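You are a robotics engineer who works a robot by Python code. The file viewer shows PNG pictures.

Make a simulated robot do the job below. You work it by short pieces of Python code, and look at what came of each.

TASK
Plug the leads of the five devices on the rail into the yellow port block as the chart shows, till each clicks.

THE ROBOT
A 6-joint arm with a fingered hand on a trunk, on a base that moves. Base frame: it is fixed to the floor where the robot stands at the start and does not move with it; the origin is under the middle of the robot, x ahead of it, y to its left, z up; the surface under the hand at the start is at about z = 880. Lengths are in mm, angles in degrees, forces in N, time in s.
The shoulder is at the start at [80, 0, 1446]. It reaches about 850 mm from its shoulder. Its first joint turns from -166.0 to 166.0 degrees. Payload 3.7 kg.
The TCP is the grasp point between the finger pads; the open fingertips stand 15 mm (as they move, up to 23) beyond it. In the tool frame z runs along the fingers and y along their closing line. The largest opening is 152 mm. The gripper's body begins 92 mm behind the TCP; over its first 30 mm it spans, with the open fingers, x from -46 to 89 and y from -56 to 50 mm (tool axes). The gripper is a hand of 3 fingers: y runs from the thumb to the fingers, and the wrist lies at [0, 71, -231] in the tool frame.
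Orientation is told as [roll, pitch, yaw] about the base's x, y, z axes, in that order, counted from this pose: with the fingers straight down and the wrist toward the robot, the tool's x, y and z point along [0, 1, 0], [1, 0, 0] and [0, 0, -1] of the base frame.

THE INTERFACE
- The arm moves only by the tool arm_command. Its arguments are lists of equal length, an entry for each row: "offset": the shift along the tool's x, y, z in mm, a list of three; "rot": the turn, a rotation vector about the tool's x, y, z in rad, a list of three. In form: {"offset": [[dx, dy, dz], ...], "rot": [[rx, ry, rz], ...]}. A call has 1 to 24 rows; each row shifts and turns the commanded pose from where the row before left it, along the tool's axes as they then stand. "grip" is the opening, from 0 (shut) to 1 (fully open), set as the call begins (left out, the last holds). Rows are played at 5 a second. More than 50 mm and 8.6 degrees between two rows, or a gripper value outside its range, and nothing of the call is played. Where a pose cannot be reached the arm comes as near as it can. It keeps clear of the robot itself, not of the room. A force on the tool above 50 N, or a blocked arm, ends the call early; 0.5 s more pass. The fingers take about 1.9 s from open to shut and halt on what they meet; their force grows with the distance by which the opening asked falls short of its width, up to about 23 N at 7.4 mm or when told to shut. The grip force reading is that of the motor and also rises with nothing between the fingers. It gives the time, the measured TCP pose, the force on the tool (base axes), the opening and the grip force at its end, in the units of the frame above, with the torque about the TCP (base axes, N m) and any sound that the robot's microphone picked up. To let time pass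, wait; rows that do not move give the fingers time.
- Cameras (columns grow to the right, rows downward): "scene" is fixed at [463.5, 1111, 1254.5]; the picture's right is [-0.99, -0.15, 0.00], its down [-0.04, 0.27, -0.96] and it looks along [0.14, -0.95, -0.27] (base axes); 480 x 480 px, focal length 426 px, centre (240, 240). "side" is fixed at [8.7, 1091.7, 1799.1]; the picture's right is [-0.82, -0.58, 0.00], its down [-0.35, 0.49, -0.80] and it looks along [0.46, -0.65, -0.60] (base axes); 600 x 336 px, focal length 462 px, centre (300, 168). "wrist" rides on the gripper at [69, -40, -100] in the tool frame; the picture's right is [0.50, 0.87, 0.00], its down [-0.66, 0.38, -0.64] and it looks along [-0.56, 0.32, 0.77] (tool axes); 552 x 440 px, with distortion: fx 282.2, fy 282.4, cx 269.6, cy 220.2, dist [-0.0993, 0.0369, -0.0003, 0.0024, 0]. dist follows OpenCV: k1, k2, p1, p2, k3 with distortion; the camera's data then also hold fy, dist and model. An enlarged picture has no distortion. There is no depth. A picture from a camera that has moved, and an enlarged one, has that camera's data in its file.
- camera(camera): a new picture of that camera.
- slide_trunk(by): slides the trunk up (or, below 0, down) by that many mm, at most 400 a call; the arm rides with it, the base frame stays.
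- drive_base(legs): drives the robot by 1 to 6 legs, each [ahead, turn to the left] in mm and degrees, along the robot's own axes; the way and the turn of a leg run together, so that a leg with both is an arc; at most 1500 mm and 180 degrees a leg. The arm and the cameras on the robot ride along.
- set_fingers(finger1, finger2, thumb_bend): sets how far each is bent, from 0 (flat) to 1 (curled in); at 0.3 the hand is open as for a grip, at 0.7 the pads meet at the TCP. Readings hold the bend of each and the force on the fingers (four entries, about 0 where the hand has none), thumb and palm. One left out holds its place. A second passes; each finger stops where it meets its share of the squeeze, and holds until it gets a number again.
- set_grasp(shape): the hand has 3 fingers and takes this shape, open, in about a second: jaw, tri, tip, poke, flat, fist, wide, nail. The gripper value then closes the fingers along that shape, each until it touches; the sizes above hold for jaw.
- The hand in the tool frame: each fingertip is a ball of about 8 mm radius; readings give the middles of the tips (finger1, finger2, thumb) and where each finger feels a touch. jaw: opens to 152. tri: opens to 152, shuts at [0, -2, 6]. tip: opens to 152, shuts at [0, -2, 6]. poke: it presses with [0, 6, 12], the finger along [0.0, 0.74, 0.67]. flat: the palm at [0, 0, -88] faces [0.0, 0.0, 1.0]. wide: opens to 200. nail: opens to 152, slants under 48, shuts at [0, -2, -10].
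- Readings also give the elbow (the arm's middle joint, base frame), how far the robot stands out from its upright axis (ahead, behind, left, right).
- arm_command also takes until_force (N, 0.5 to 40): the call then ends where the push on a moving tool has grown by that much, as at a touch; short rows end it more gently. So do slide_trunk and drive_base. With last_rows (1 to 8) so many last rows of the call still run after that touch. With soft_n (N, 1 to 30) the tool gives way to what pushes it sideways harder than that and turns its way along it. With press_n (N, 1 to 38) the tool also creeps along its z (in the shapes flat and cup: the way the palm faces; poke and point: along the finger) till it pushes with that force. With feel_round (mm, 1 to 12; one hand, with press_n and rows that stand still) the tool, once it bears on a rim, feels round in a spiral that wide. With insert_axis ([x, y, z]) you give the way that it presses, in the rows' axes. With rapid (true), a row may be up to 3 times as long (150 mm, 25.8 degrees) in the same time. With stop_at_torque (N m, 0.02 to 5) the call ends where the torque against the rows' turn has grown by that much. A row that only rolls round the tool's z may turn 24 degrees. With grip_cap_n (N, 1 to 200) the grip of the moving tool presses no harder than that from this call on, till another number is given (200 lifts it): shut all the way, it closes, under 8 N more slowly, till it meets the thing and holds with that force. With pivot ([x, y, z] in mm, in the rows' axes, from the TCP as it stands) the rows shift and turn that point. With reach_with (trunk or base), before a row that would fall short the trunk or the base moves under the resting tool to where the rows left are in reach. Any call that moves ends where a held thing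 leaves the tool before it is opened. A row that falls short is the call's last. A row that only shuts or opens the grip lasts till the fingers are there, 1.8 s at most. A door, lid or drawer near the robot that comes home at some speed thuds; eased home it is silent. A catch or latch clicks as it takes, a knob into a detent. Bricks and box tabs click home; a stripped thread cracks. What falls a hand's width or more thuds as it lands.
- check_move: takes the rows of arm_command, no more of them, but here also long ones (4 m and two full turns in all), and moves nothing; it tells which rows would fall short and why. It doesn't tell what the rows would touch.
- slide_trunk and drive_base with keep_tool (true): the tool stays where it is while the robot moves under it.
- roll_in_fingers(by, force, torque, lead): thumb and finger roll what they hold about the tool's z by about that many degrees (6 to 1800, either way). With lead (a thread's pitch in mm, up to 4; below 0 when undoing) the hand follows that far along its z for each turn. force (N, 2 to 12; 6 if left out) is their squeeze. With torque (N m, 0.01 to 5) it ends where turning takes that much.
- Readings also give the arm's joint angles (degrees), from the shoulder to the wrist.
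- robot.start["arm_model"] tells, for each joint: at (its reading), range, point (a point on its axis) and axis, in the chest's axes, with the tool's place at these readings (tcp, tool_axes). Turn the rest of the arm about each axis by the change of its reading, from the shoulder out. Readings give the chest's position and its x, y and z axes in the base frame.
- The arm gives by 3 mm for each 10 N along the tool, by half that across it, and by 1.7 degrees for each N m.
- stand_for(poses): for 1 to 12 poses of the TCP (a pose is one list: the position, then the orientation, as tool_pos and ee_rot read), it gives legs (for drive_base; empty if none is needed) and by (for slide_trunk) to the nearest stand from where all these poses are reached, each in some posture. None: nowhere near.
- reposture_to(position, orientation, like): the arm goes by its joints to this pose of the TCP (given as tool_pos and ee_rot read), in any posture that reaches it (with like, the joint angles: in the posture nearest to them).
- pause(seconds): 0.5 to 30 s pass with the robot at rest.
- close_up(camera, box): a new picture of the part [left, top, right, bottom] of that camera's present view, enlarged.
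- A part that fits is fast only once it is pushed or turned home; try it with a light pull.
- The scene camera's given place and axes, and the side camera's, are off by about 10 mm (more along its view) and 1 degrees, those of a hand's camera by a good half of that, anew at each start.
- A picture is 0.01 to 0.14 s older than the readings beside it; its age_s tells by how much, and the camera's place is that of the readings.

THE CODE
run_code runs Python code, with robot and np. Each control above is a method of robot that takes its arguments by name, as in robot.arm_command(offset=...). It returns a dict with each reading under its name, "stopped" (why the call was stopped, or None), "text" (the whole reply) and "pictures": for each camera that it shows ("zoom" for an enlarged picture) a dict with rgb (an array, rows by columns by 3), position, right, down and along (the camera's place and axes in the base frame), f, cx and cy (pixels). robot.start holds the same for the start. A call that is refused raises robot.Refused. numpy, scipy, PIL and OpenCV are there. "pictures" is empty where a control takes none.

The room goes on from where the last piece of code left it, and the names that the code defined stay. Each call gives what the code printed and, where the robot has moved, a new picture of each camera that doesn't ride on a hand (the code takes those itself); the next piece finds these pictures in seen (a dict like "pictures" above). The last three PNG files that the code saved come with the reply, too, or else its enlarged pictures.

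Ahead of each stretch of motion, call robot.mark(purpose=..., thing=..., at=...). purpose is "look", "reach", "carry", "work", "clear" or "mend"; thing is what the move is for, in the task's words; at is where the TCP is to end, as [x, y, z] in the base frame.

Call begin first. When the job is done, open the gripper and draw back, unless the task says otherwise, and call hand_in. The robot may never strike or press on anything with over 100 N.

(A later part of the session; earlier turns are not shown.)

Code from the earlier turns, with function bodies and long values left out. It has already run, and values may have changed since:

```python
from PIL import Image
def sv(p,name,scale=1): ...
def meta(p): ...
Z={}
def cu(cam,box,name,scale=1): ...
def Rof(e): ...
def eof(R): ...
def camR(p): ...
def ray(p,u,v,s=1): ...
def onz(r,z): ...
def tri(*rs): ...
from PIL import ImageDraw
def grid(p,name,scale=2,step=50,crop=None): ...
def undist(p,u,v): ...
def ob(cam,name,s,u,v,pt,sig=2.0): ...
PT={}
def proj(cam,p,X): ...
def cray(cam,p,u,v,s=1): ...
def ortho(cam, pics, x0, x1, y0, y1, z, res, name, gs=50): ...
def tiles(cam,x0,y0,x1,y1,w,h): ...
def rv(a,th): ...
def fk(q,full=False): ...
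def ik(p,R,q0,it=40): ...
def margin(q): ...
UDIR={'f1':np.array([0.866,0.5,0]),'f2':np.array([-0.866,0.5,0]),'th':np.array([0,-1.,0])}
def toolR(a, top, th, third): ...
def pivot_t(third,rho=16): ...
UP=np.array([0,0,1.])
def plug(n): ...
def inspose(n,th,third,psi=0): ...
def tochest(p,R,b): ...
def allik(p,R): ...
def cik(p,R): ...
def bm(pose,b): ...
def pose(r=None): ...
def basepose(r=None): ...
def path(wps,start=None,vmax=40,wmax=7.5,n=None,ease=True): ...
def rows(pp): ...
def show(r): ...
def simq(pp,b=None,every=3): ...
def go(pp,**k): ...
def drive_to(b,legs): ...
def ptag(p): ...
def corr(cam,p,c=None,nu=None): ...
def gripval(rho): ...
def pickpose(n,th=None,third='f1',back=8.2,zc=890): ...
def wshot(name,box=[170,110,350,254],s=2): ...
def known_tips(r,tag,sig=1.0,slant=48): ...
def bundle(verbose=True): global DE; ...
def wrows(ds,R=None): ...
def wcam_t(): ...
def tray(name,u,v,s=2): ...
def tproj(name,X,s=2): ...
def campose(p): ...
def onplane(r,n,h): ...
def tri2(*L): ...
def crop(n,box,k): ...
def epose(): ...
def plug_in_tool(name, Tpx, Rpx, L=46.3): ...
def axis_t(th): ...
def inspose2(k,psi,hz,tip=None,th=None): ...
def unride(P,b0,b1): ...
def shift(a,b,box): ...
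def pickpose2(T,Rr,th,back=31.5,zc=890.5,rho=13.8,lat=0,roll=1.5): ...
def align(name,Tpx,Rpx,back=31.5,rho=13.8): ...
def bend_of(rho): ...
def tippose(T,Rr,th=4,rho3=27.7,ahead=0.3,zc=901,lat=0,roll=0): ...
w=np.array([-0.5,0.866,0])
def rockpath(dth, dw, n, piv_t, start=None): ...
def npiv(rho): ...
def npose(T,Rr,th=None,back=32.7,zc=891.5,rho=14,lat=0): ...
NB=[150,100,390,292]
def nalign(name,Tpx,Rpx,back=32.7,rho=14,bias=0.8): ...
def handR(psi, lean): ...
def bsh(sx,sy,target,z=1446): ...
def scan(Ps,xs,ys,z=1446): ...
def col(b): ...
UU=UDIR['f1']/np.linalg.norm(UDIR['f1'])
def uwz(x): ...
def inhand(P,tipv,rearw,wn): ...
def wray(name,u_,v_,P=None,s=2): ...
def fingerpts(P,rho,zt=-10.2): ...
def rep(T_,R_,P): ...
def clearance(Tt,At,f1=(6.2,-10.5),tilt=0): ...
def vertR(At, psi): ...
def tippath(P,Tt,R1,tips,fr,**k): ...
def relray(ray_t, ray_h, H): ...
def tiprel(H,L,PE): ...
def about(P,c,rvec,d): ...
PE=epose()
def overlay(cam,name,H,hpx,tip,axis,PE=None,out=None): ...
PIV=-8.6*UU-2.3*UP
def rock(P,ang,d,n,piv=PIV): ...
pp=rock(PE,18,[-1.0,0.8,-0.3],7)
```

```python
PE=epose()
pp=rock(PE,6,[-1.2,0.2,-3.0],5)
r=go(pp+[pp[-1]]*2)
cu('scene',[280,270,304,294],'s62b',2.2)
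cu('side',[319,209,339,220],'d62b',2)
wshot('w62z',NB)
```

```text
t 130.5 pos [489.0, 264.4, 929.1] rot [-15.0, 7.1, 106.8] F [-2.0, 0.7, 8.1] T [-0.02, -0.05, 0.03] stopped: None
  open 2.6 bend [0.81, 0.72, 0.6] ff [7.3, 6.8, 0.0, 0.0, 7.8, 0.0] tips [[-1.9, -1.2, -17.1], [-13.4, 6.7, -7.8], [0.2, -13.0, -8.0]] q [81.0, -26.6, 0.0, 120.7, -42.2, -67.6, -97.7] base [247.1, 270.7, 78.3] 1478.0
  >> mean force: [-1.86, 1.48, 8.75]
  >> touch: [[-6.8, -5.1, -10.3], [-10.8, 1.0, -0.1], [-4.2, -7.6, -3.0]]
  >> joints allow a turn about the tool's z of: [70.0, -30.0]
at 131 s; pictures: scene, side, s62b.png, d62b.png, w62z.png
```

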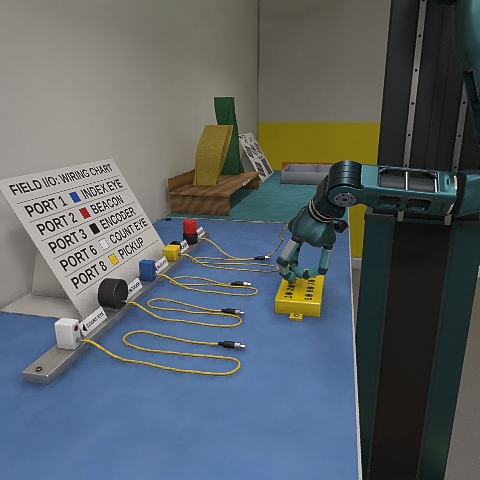

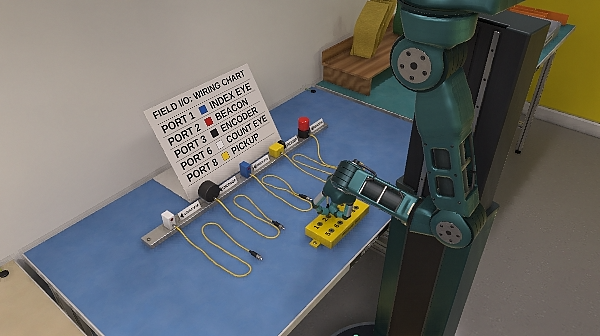

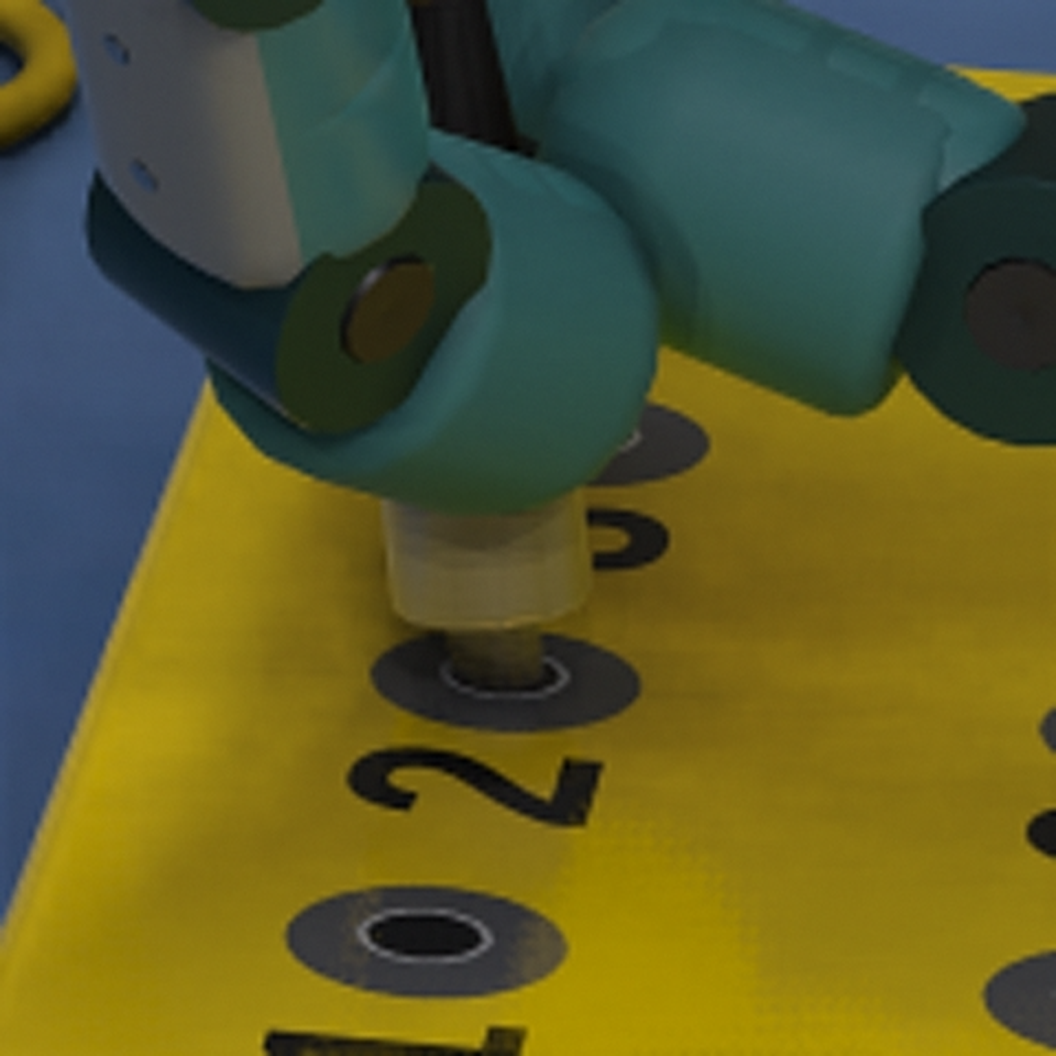

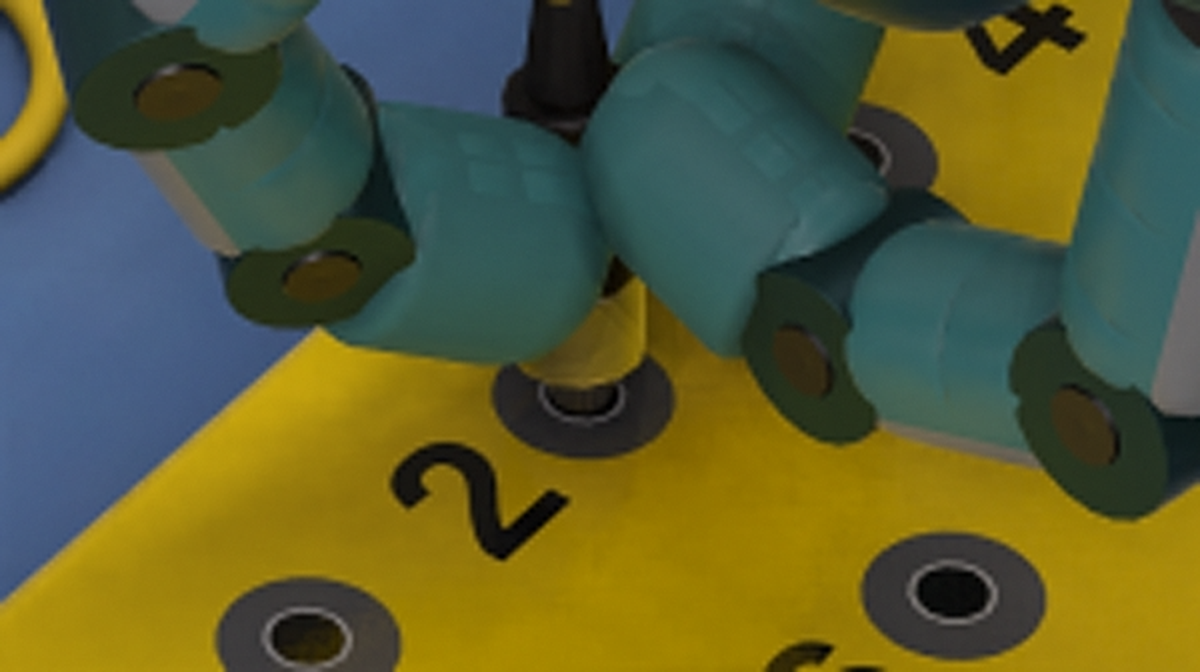

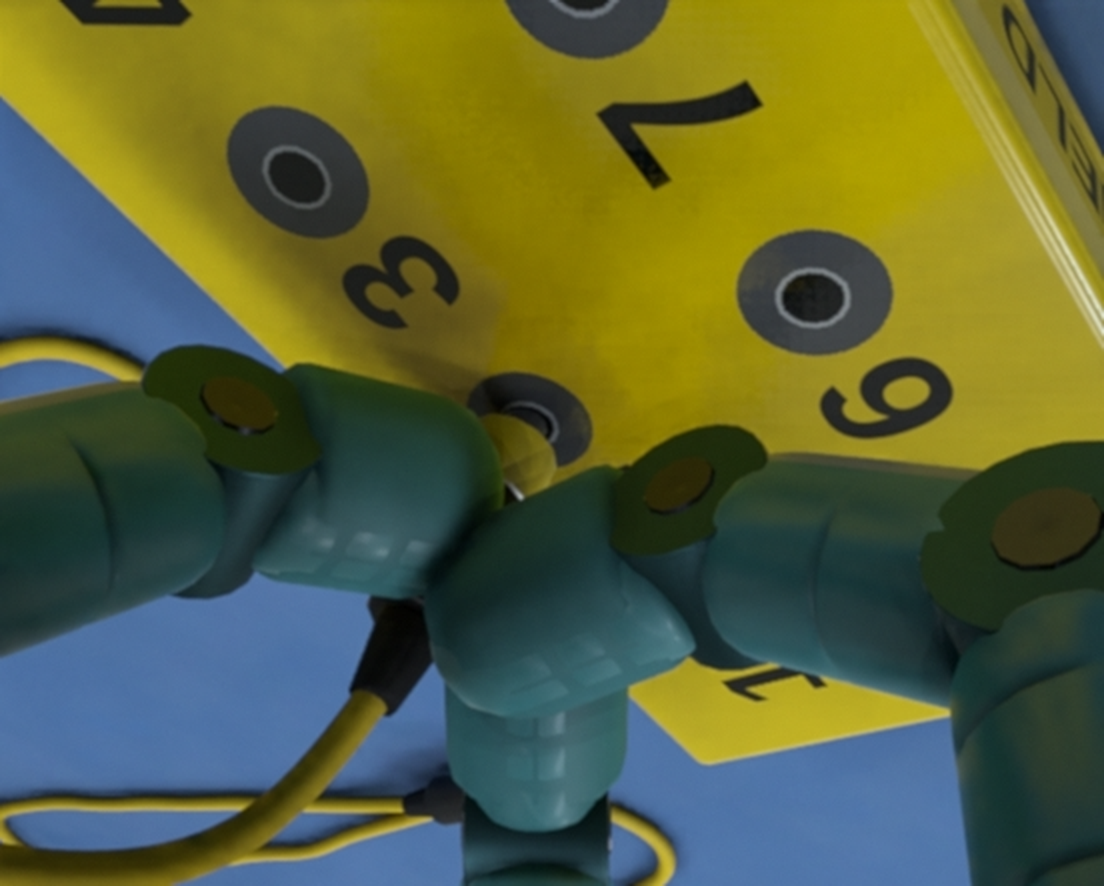

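```python
PE=epose()
Pc=(PE[0]+np.array([0.3,-0.2,-2.4]),PE[1])
Rv=handR(-12,0); tg=(np.array([PT['P2'][0]+1.5,PT['P2'][1]+0.0,934.5]),Rv)
pp=[Pc,Pc]+path([tg],start=Pc,n=6)
print(simq(pp))
robot.mark(purpose='reach',thing="beacon's plug",at=tg[0].round(0).tolist())
r=go(pp,grip=gripval(20),grip_cap_n=20); PC=tg
cu('scene',[275,258,310,293],'s63b',2.2)
cu('side',[311,200,347,220],'d63b',2)
wshot('w63z',NB)
```

```text
0 [489.42 263.94 927.03] 27 [ 81 -26 120 -42 -67 -97]
    3 [490.18 263.84 927.71] 27 [ 81 -25 120 -42 -69 -99]
    6 [495.53 263.14 932.46] 28 [  82  -17  119  -37  -82 -112]
    8 [497.82 262.85 934.5 ] 28 [  83  -14  117  -37  -87 -116]
26.71939394003131
t 133.9 pos [495.0, 262.7, 932.5] rot [0.6, -0.1, 108.1] F [-0.6, 0.5, -0.2] T [-0.02, 0.02, 0.0] stopped: None
  open 23.0 bend [0.7, 0.7, 0.56] ff [0.0, 0.1, 0.0, 0.1, 0.0, 0.0] tips [[17.6, 9.8, -10.3], [-18.2, 10.2, -9.8], [0.3, -20.3, -10.1]] q [82.9, -13.9, 0.0, 117.2, -36.4, -86.6, -116.3] base [247.1, 270.7, 78.3] 1478.6
  >> joints allow a turn about the tool's z of: [40.0, -40.0]
at 134 s; pictures: scene, side, s63b.png, d63b.png, w63z.png
```

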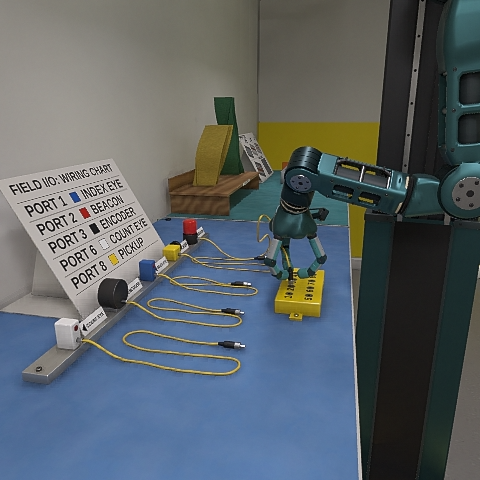

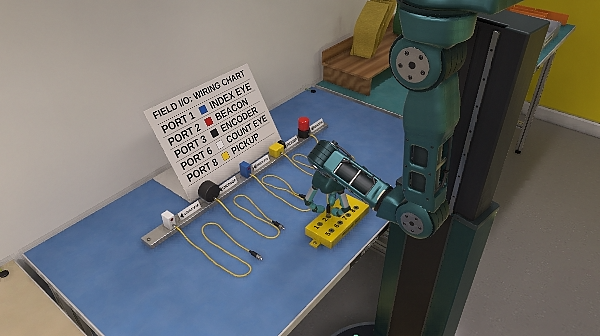

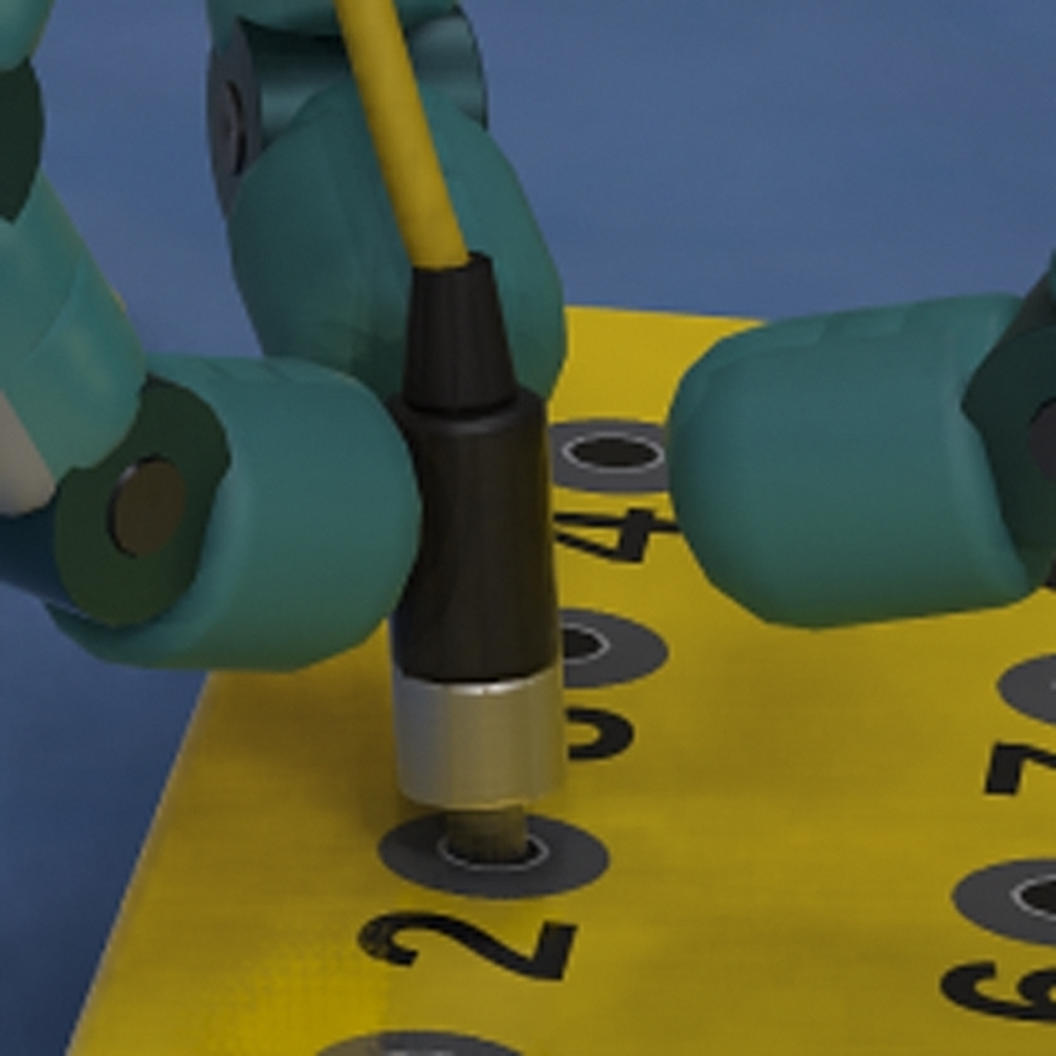

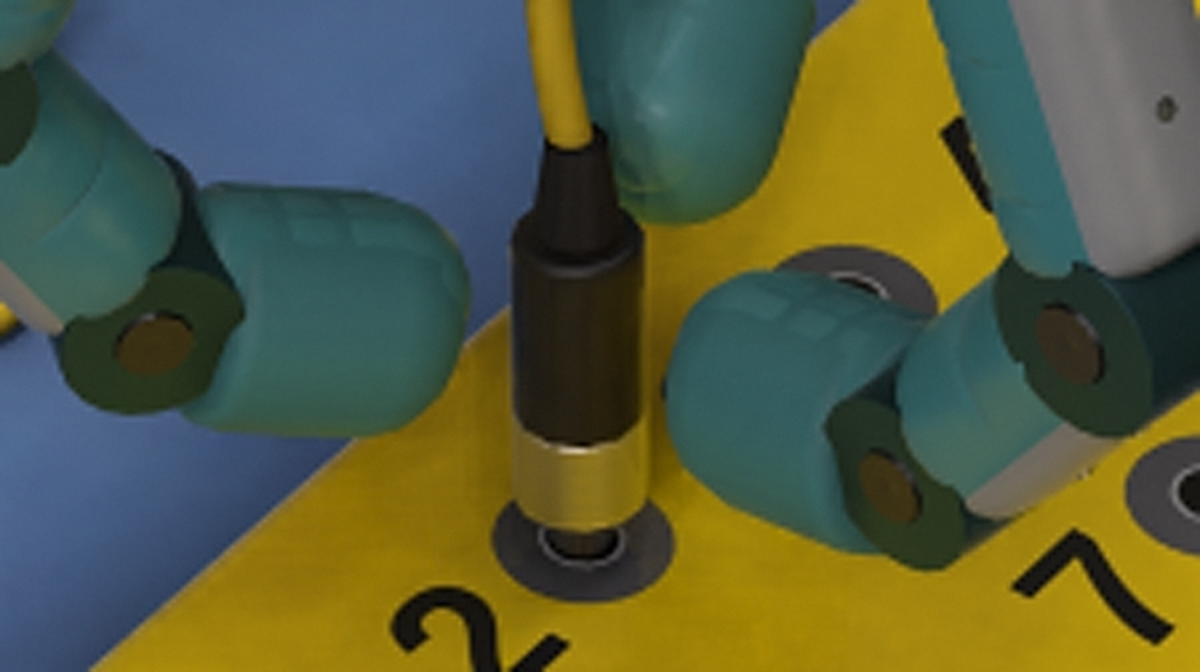

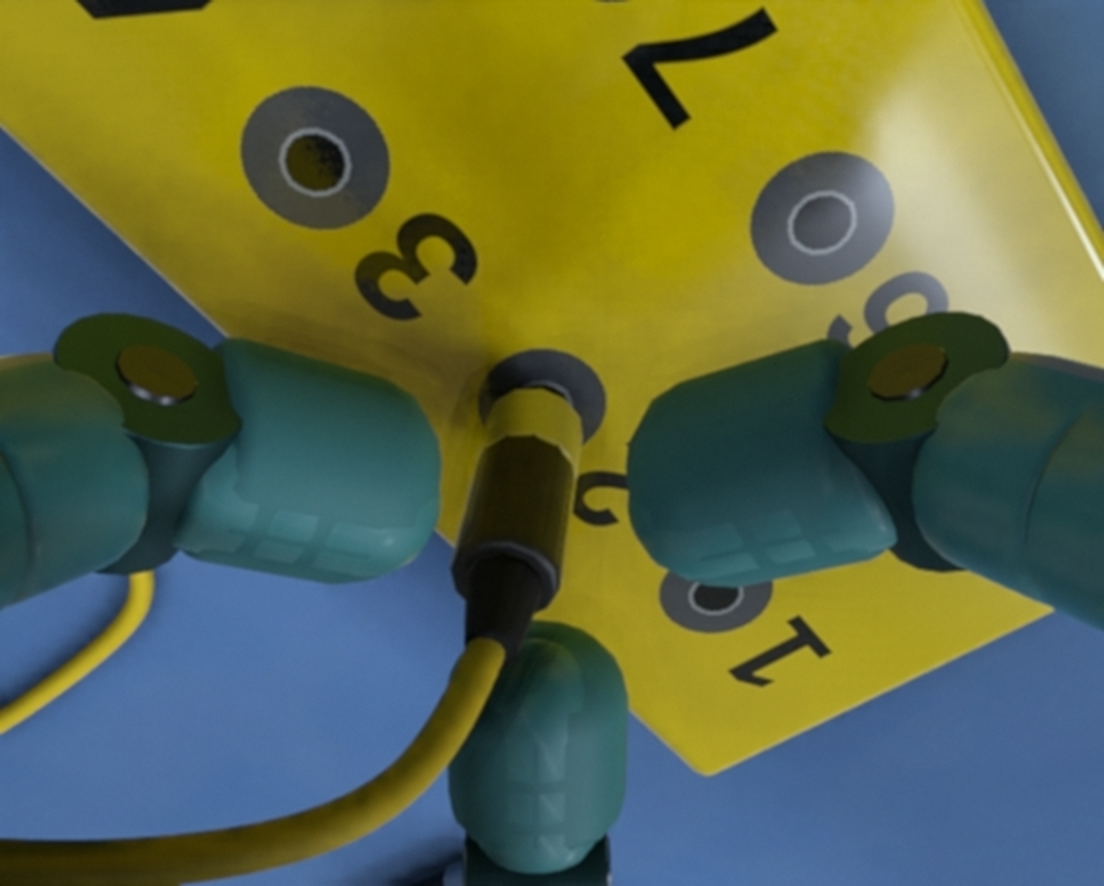

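```python
PE=epose(); print(PE[0],eof(PE[1]))
for k,px in (('P3',(315,161)),('P6',(822,221)),('P1',(715,597))):
    X=onz(wray('w63z',*px,PE),910.45); print(k,(X-PT[k]).round(1))
sh=tri(cray('scene',Z['s63b'],467,398,2.2),cray('side',Z['d63b'],578,238,2)); print('shoulder',sh, sh[0]-PT['P2'])
print('hole',tri(cray('scene',Z['s63b'],494,850,2.2),cray('side',Z['d63b'],582,540,2))[0]-PT['P2'])
def ovf(cam,name,P,rho,zt=-10.1):
    s=2.2 if cam=='scene' else 2
    f=(lambda X:tproj(name,(np.asarray(X)-P[0])@P[1])) if cam=='wrist' else (lambda X:proj(cam,Z[name],X)*s)
    im=Image.open(name+'.png').convert('RGB'); d=ImageDraw.Draw(im)
    for k in UDIR:
        u=UDIR[k]/np.linalg.norm(UDIR[k]); c=u*rho+UP*zt; l=np.cross(UP,u); e=-u*np.sin(np.radians(79))+UP*np.cos(np.radians(79))
        for X in (c-20*e+8.5*l,c-20*e-8.5*l,c,c-7.5*u):
            x=f(P[0]+P[1]@X); d.ellipse([x[0]-4,x[1]-4,x[0]+4,x[1]+4],fill=(255,0,0))
    im.save('ov_'+cam+'.png')
ovf('scene','s63b',PE,20.4); ovf('side','d63b',PE,20.4); ovf('wrist','w63z',PE,20.4)
```

```text
[495.4  263.24 933.07] [  0.56  -0.17 108.11]
P3 [-0.4  0.4 -0. ]
P6 [-0.2 -0.1  0. ]
P1 [ 0.  -0.2  0. ]
shoulder (array([499.  , 262.  , 943.56]), [np.float64(0.07255853744119241), np.float64(0.07255853744103817)]) [ 2.67 -0.85 33.11]
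hole [-0.21  0.63  0.23]
at 134 s; pictures: ov_scene.png, ov_side.png, ov_wrist.png
```

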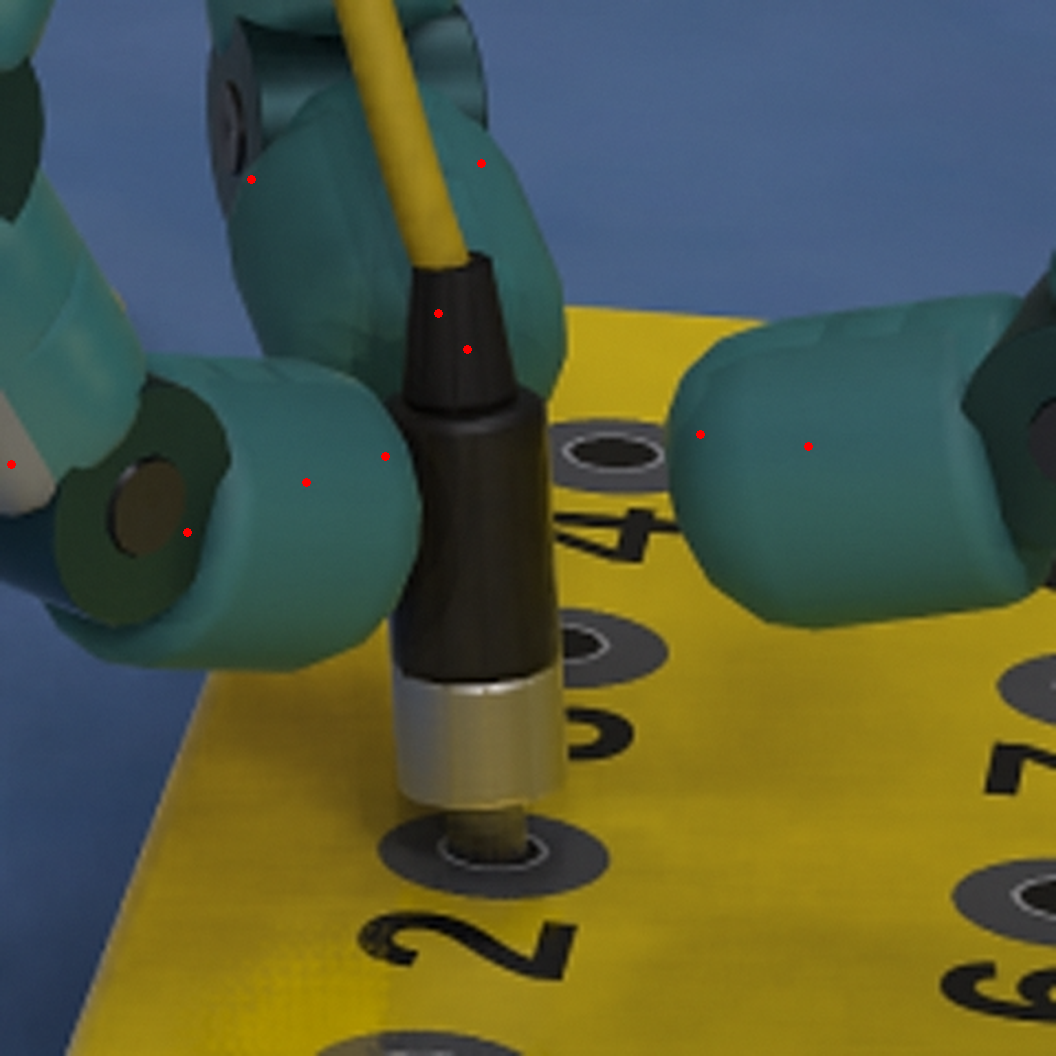

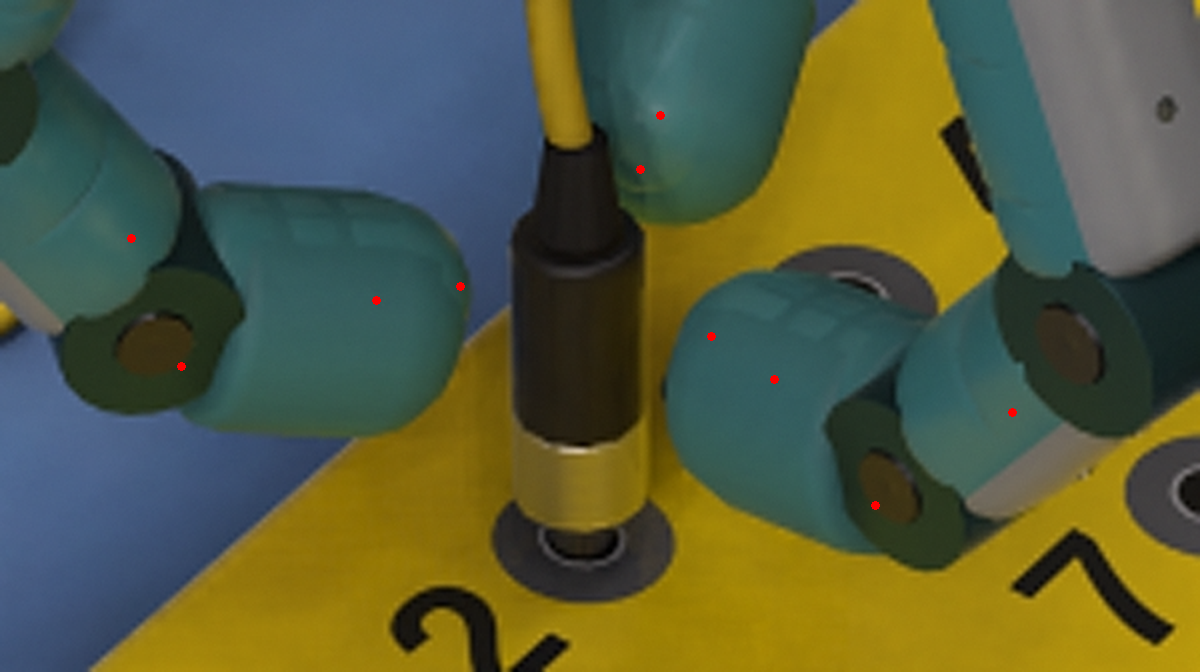

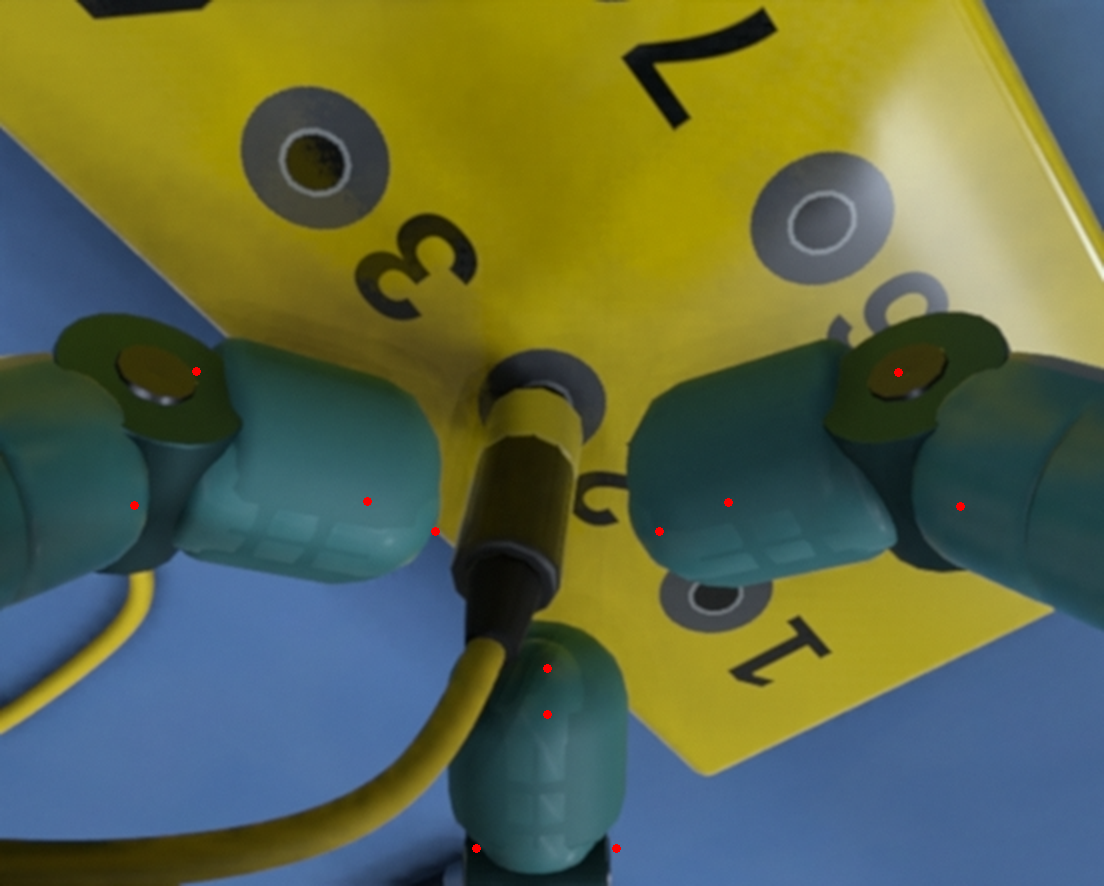

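```python
r=show(robot.arm_command(**wrows([[0.2,0.5,1.8]]+[[0,0,0]]*5),grip=0,grip_cap_n=18))
cu('scene',[275,258,310,293],'s64a',2.2)
ff=r['finger forces']
if r['stopped'] is None and min(ff[0],ff[1],ff[4])>4:
    robot.mark(purpose='work',thing="beacon's plug",at=[496,263,928])
    r=show(robot.arm_command(**wrows([[0,0,-1.5]]*7+[[0,0,0]]*2),until_force=25))
cu('scene',[275,258,310,293],'s64b',2.2)
wshot('w64z',NB)
```

```text
t 135.4 pos [496.0, 263.4, 933.9] rot [0.5, -0.2, 108.2] F [-0.1, 0.8, -1.1] T [0.01, 0.0, 0.02] stopped: None
  open 8.3 bend [0.75, 0.73, 0.6] ff [9.0, 9.8, 0.0, 0.0, 9.7, 0.1] tips [[8.1, 5.3, -11.5], [-9.9, 6.6, -9.7], [-0.3, -12.1, -10.0]] q [82.9, -13.8, 0.0, 117.3, -36.4, -86.8, -116.4] base [247.1, 270.7, 78.3] 1478.6
  >> mean force: [0.1, -0.23, 0.43]
  >> touch: [[2.9, 1.8, -4.6], [-7.1, 2.0, -4.9], [-1.3, -7.7, -6.3]]
  >> joints allow a turn about the tool's z of: [40.0, -40.0]
t 137.4 pos [496.8, 263.7, 931.6] rot [0.1, 0.1, 108.2] F [-1.5, 0.3, 19.6] T [-0.01, -0.01, 0.02] stopped: None
  open 9.0 bend [0.75, 0.73, 0.6] ff [21.7, 18.8, 0.1, 0.0, 19.7, 0.1] tips [[9.1, 5.1, -11.2], [-11.1, 6.0, -10.5], [-1.1, -11.9, -10.9]] q [82.7, -13.8, 0.0, 116.6, -36.6, -85.9, -115.6] base [247.1, 270.7, 78.3] 1477.8
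  >> mean force: [-1.52, 0.08, 19.06]
  >> touch: [[2.4, 2.0, -4.8], [-7.0, 1.5, -6.5], [-1.1, -8.0, -6.7]]
  >> joints allow a turn about the tool's z of: [40.0, -40.0]
at 137 s; pictures: scene, side, s64a.png, s64b.png, w64z.png
```

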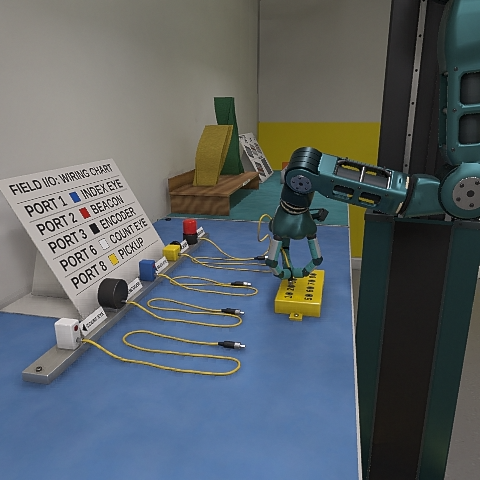

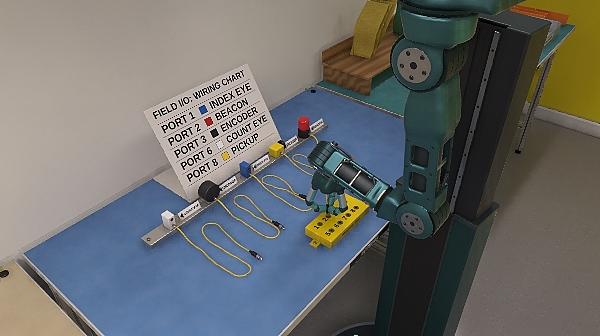

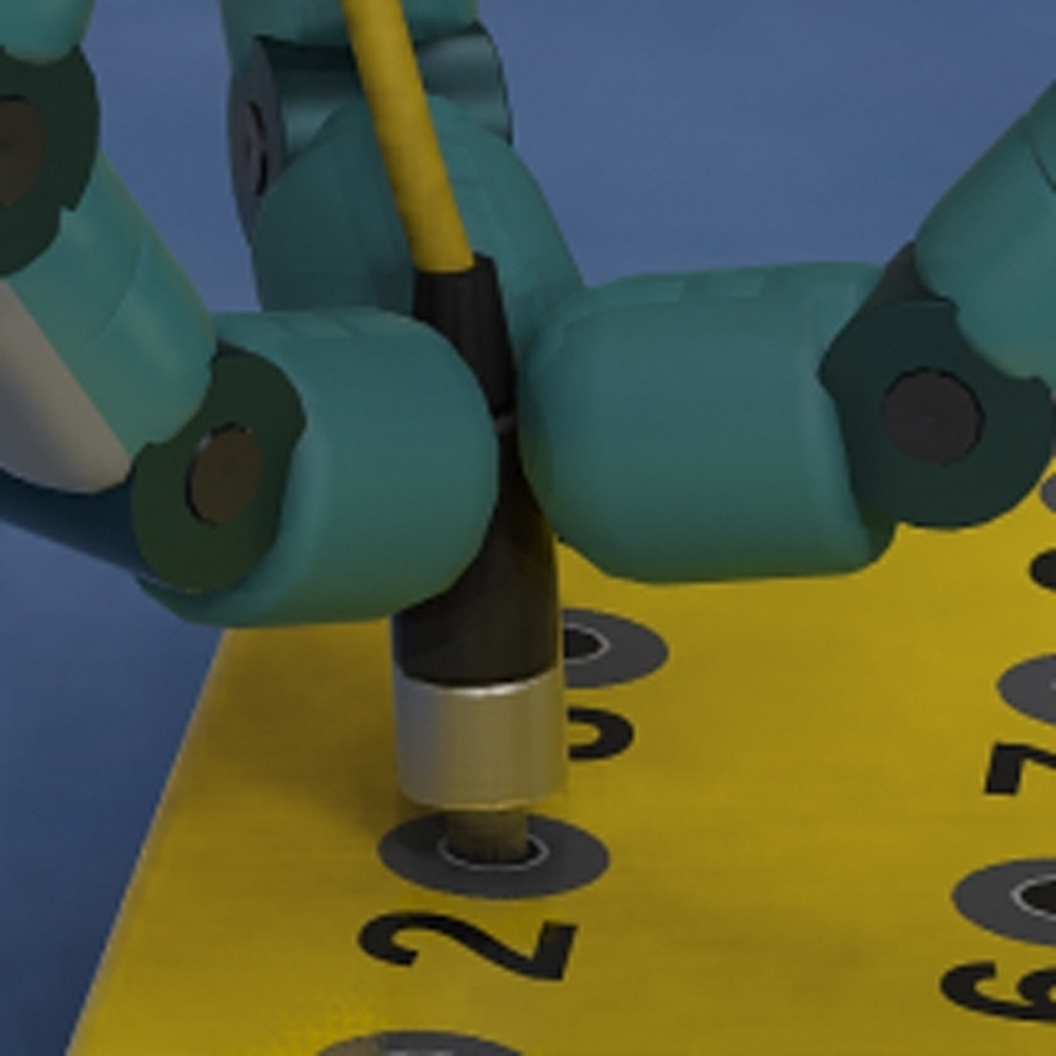

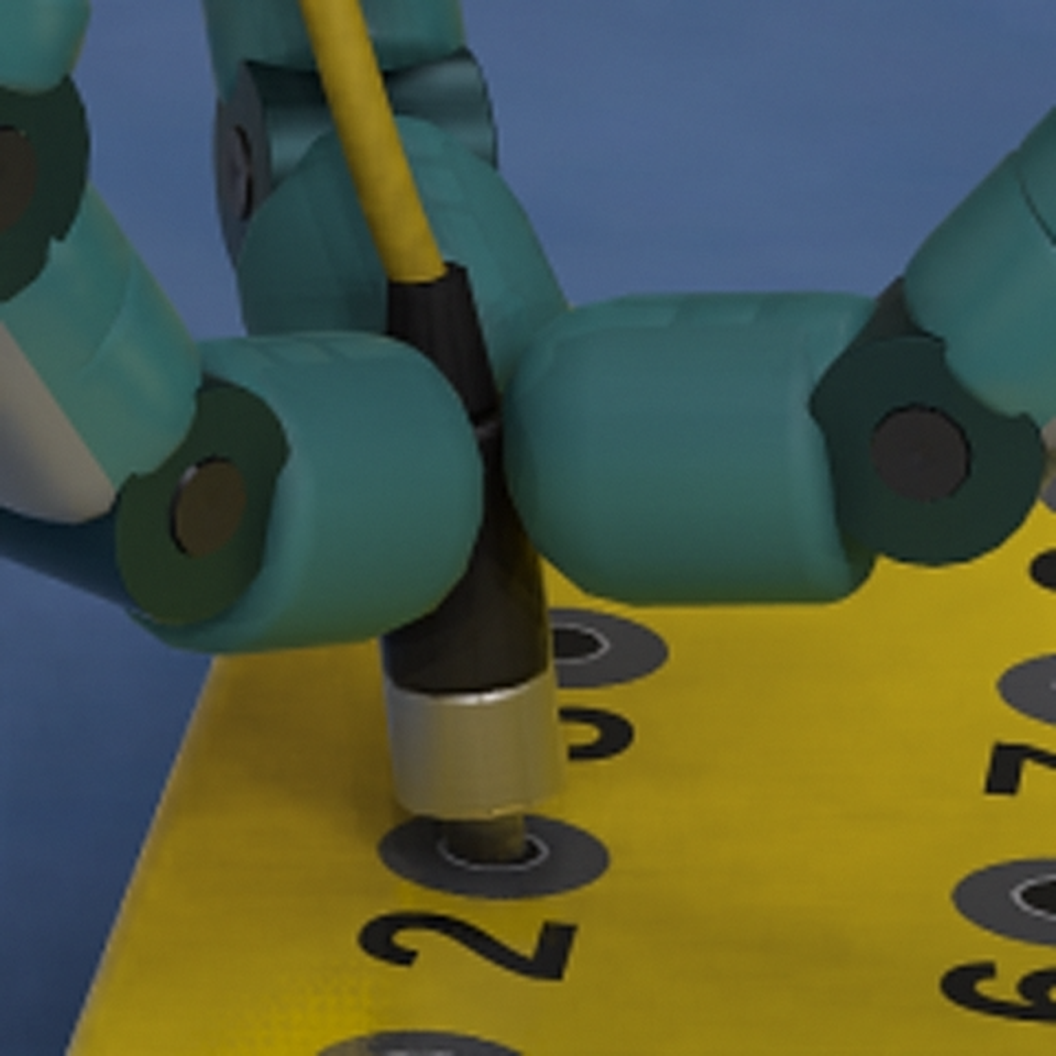

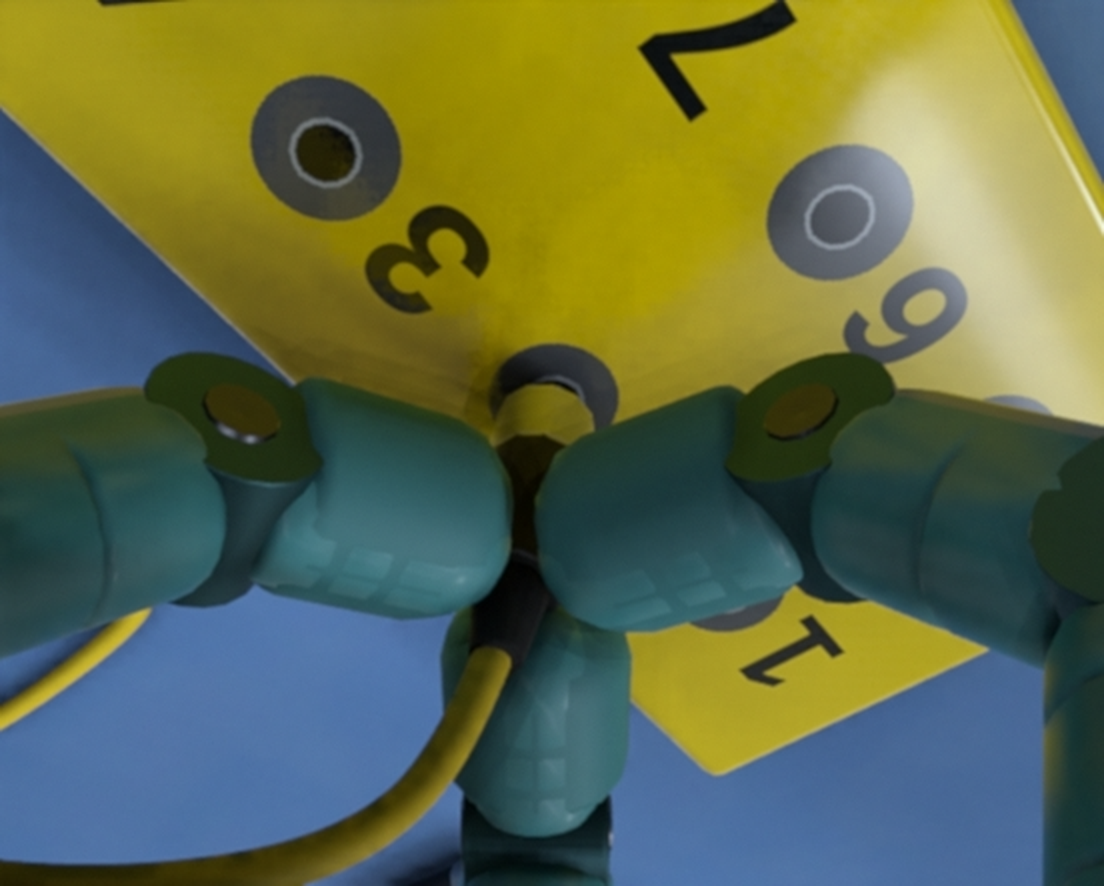

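```python
cu('side',[311,200,347,220],'d64b',2)
PE=epose(); print(PE[0])
tiprel(PT['P2'],[('scene','s64b',(426,272),(494,850)),('wrist','w64z',(497,651),(555,400))],PE)
```

```text
[497.25 263.89 932.2 ]
tip-hole [ 5.8  -2.44 41.54] res [0.2 0.2]
at 137 s; pictures: d64b.png
```

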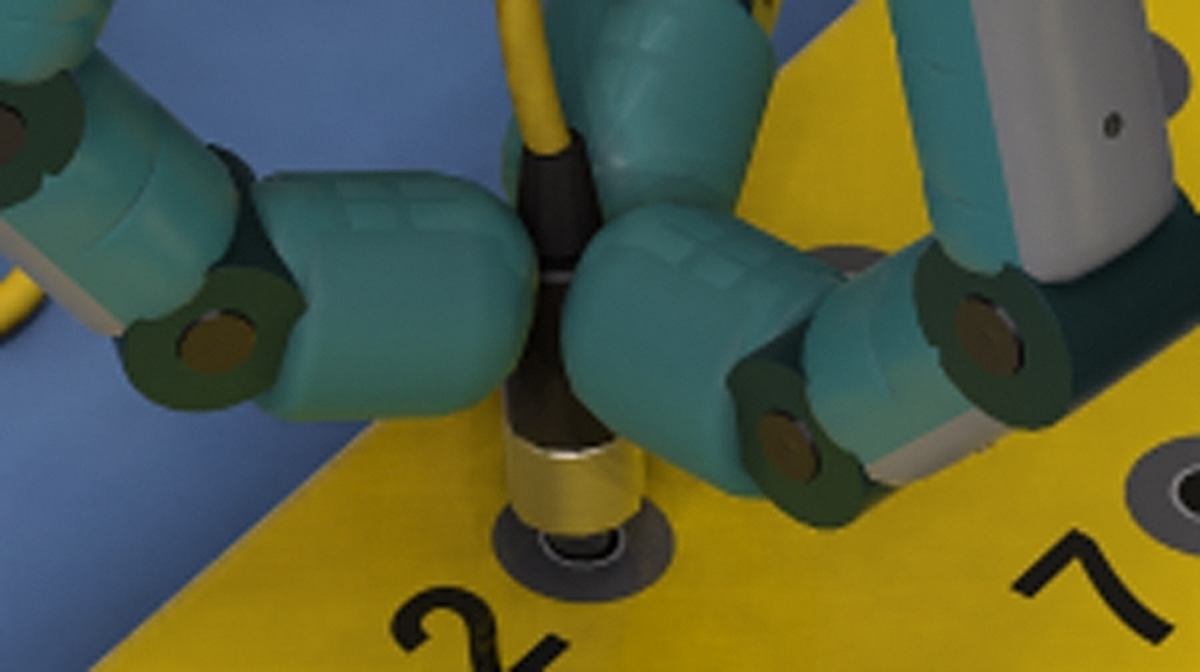

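```python
e_=tiprel(PT['P2'],[('scene','s64b',(426,272),(494,850)),('wrist','w64z',(497,651),(555,400)),('side','d64b',(553,143),(582,540))],PE)
gp=PT['P2']+np.array([3,-1,30.])
tg=about(PE,gp,[-1,-3,0],[-4.2,1.5,0])
pp=path([tg],start=PE,n=5)
r=go(pp+[pp[-1]]*2)
cu('scene',[275,258,310,293],'s65b',2.2)
cu('side',[311,200,347,220],'d65b',2)
wshot('w65z',NB)
```

```text
tip-hole [ 6.   -2.28 41.54] res [0.15 0.36 0.33]
t 138.9 pos [492.6, 264.2, 927.2] rot [-2.4, 1.9, 107.9] F [0.3, 0.1, 8.8] T [0.03, 0.01, -0.02] stopped: None
  open 8.3 bend [0.75, 0.73, 0.6] ff [15.2, 17.5, 0.0, 0.0, 18.0, 0.0] tips [[7.3, 5.1, -10.7], [-11.1, 6.0, -10.5], [-1.1, -11.9, -10.9]] q [81.7, -16.5, 0.0, 117.4, -37.9, -82.8, -111.8] base [247.1, 270.7, 78.3] 1478.2
  >> mean force: [0.86, -0.39, 8.53]
  >> touch: [[2.7, 1.9, -5.3], [-7.6, 1.9, -5.1], [-1.0, -7.6, -6.1]]
  >> joints allow a turn about the tool's z of: [50.0, -40.0]
  >> heard: snap
at 139 s; pictures: scene, side, s65b.png, d65b.png, w65z.png
```

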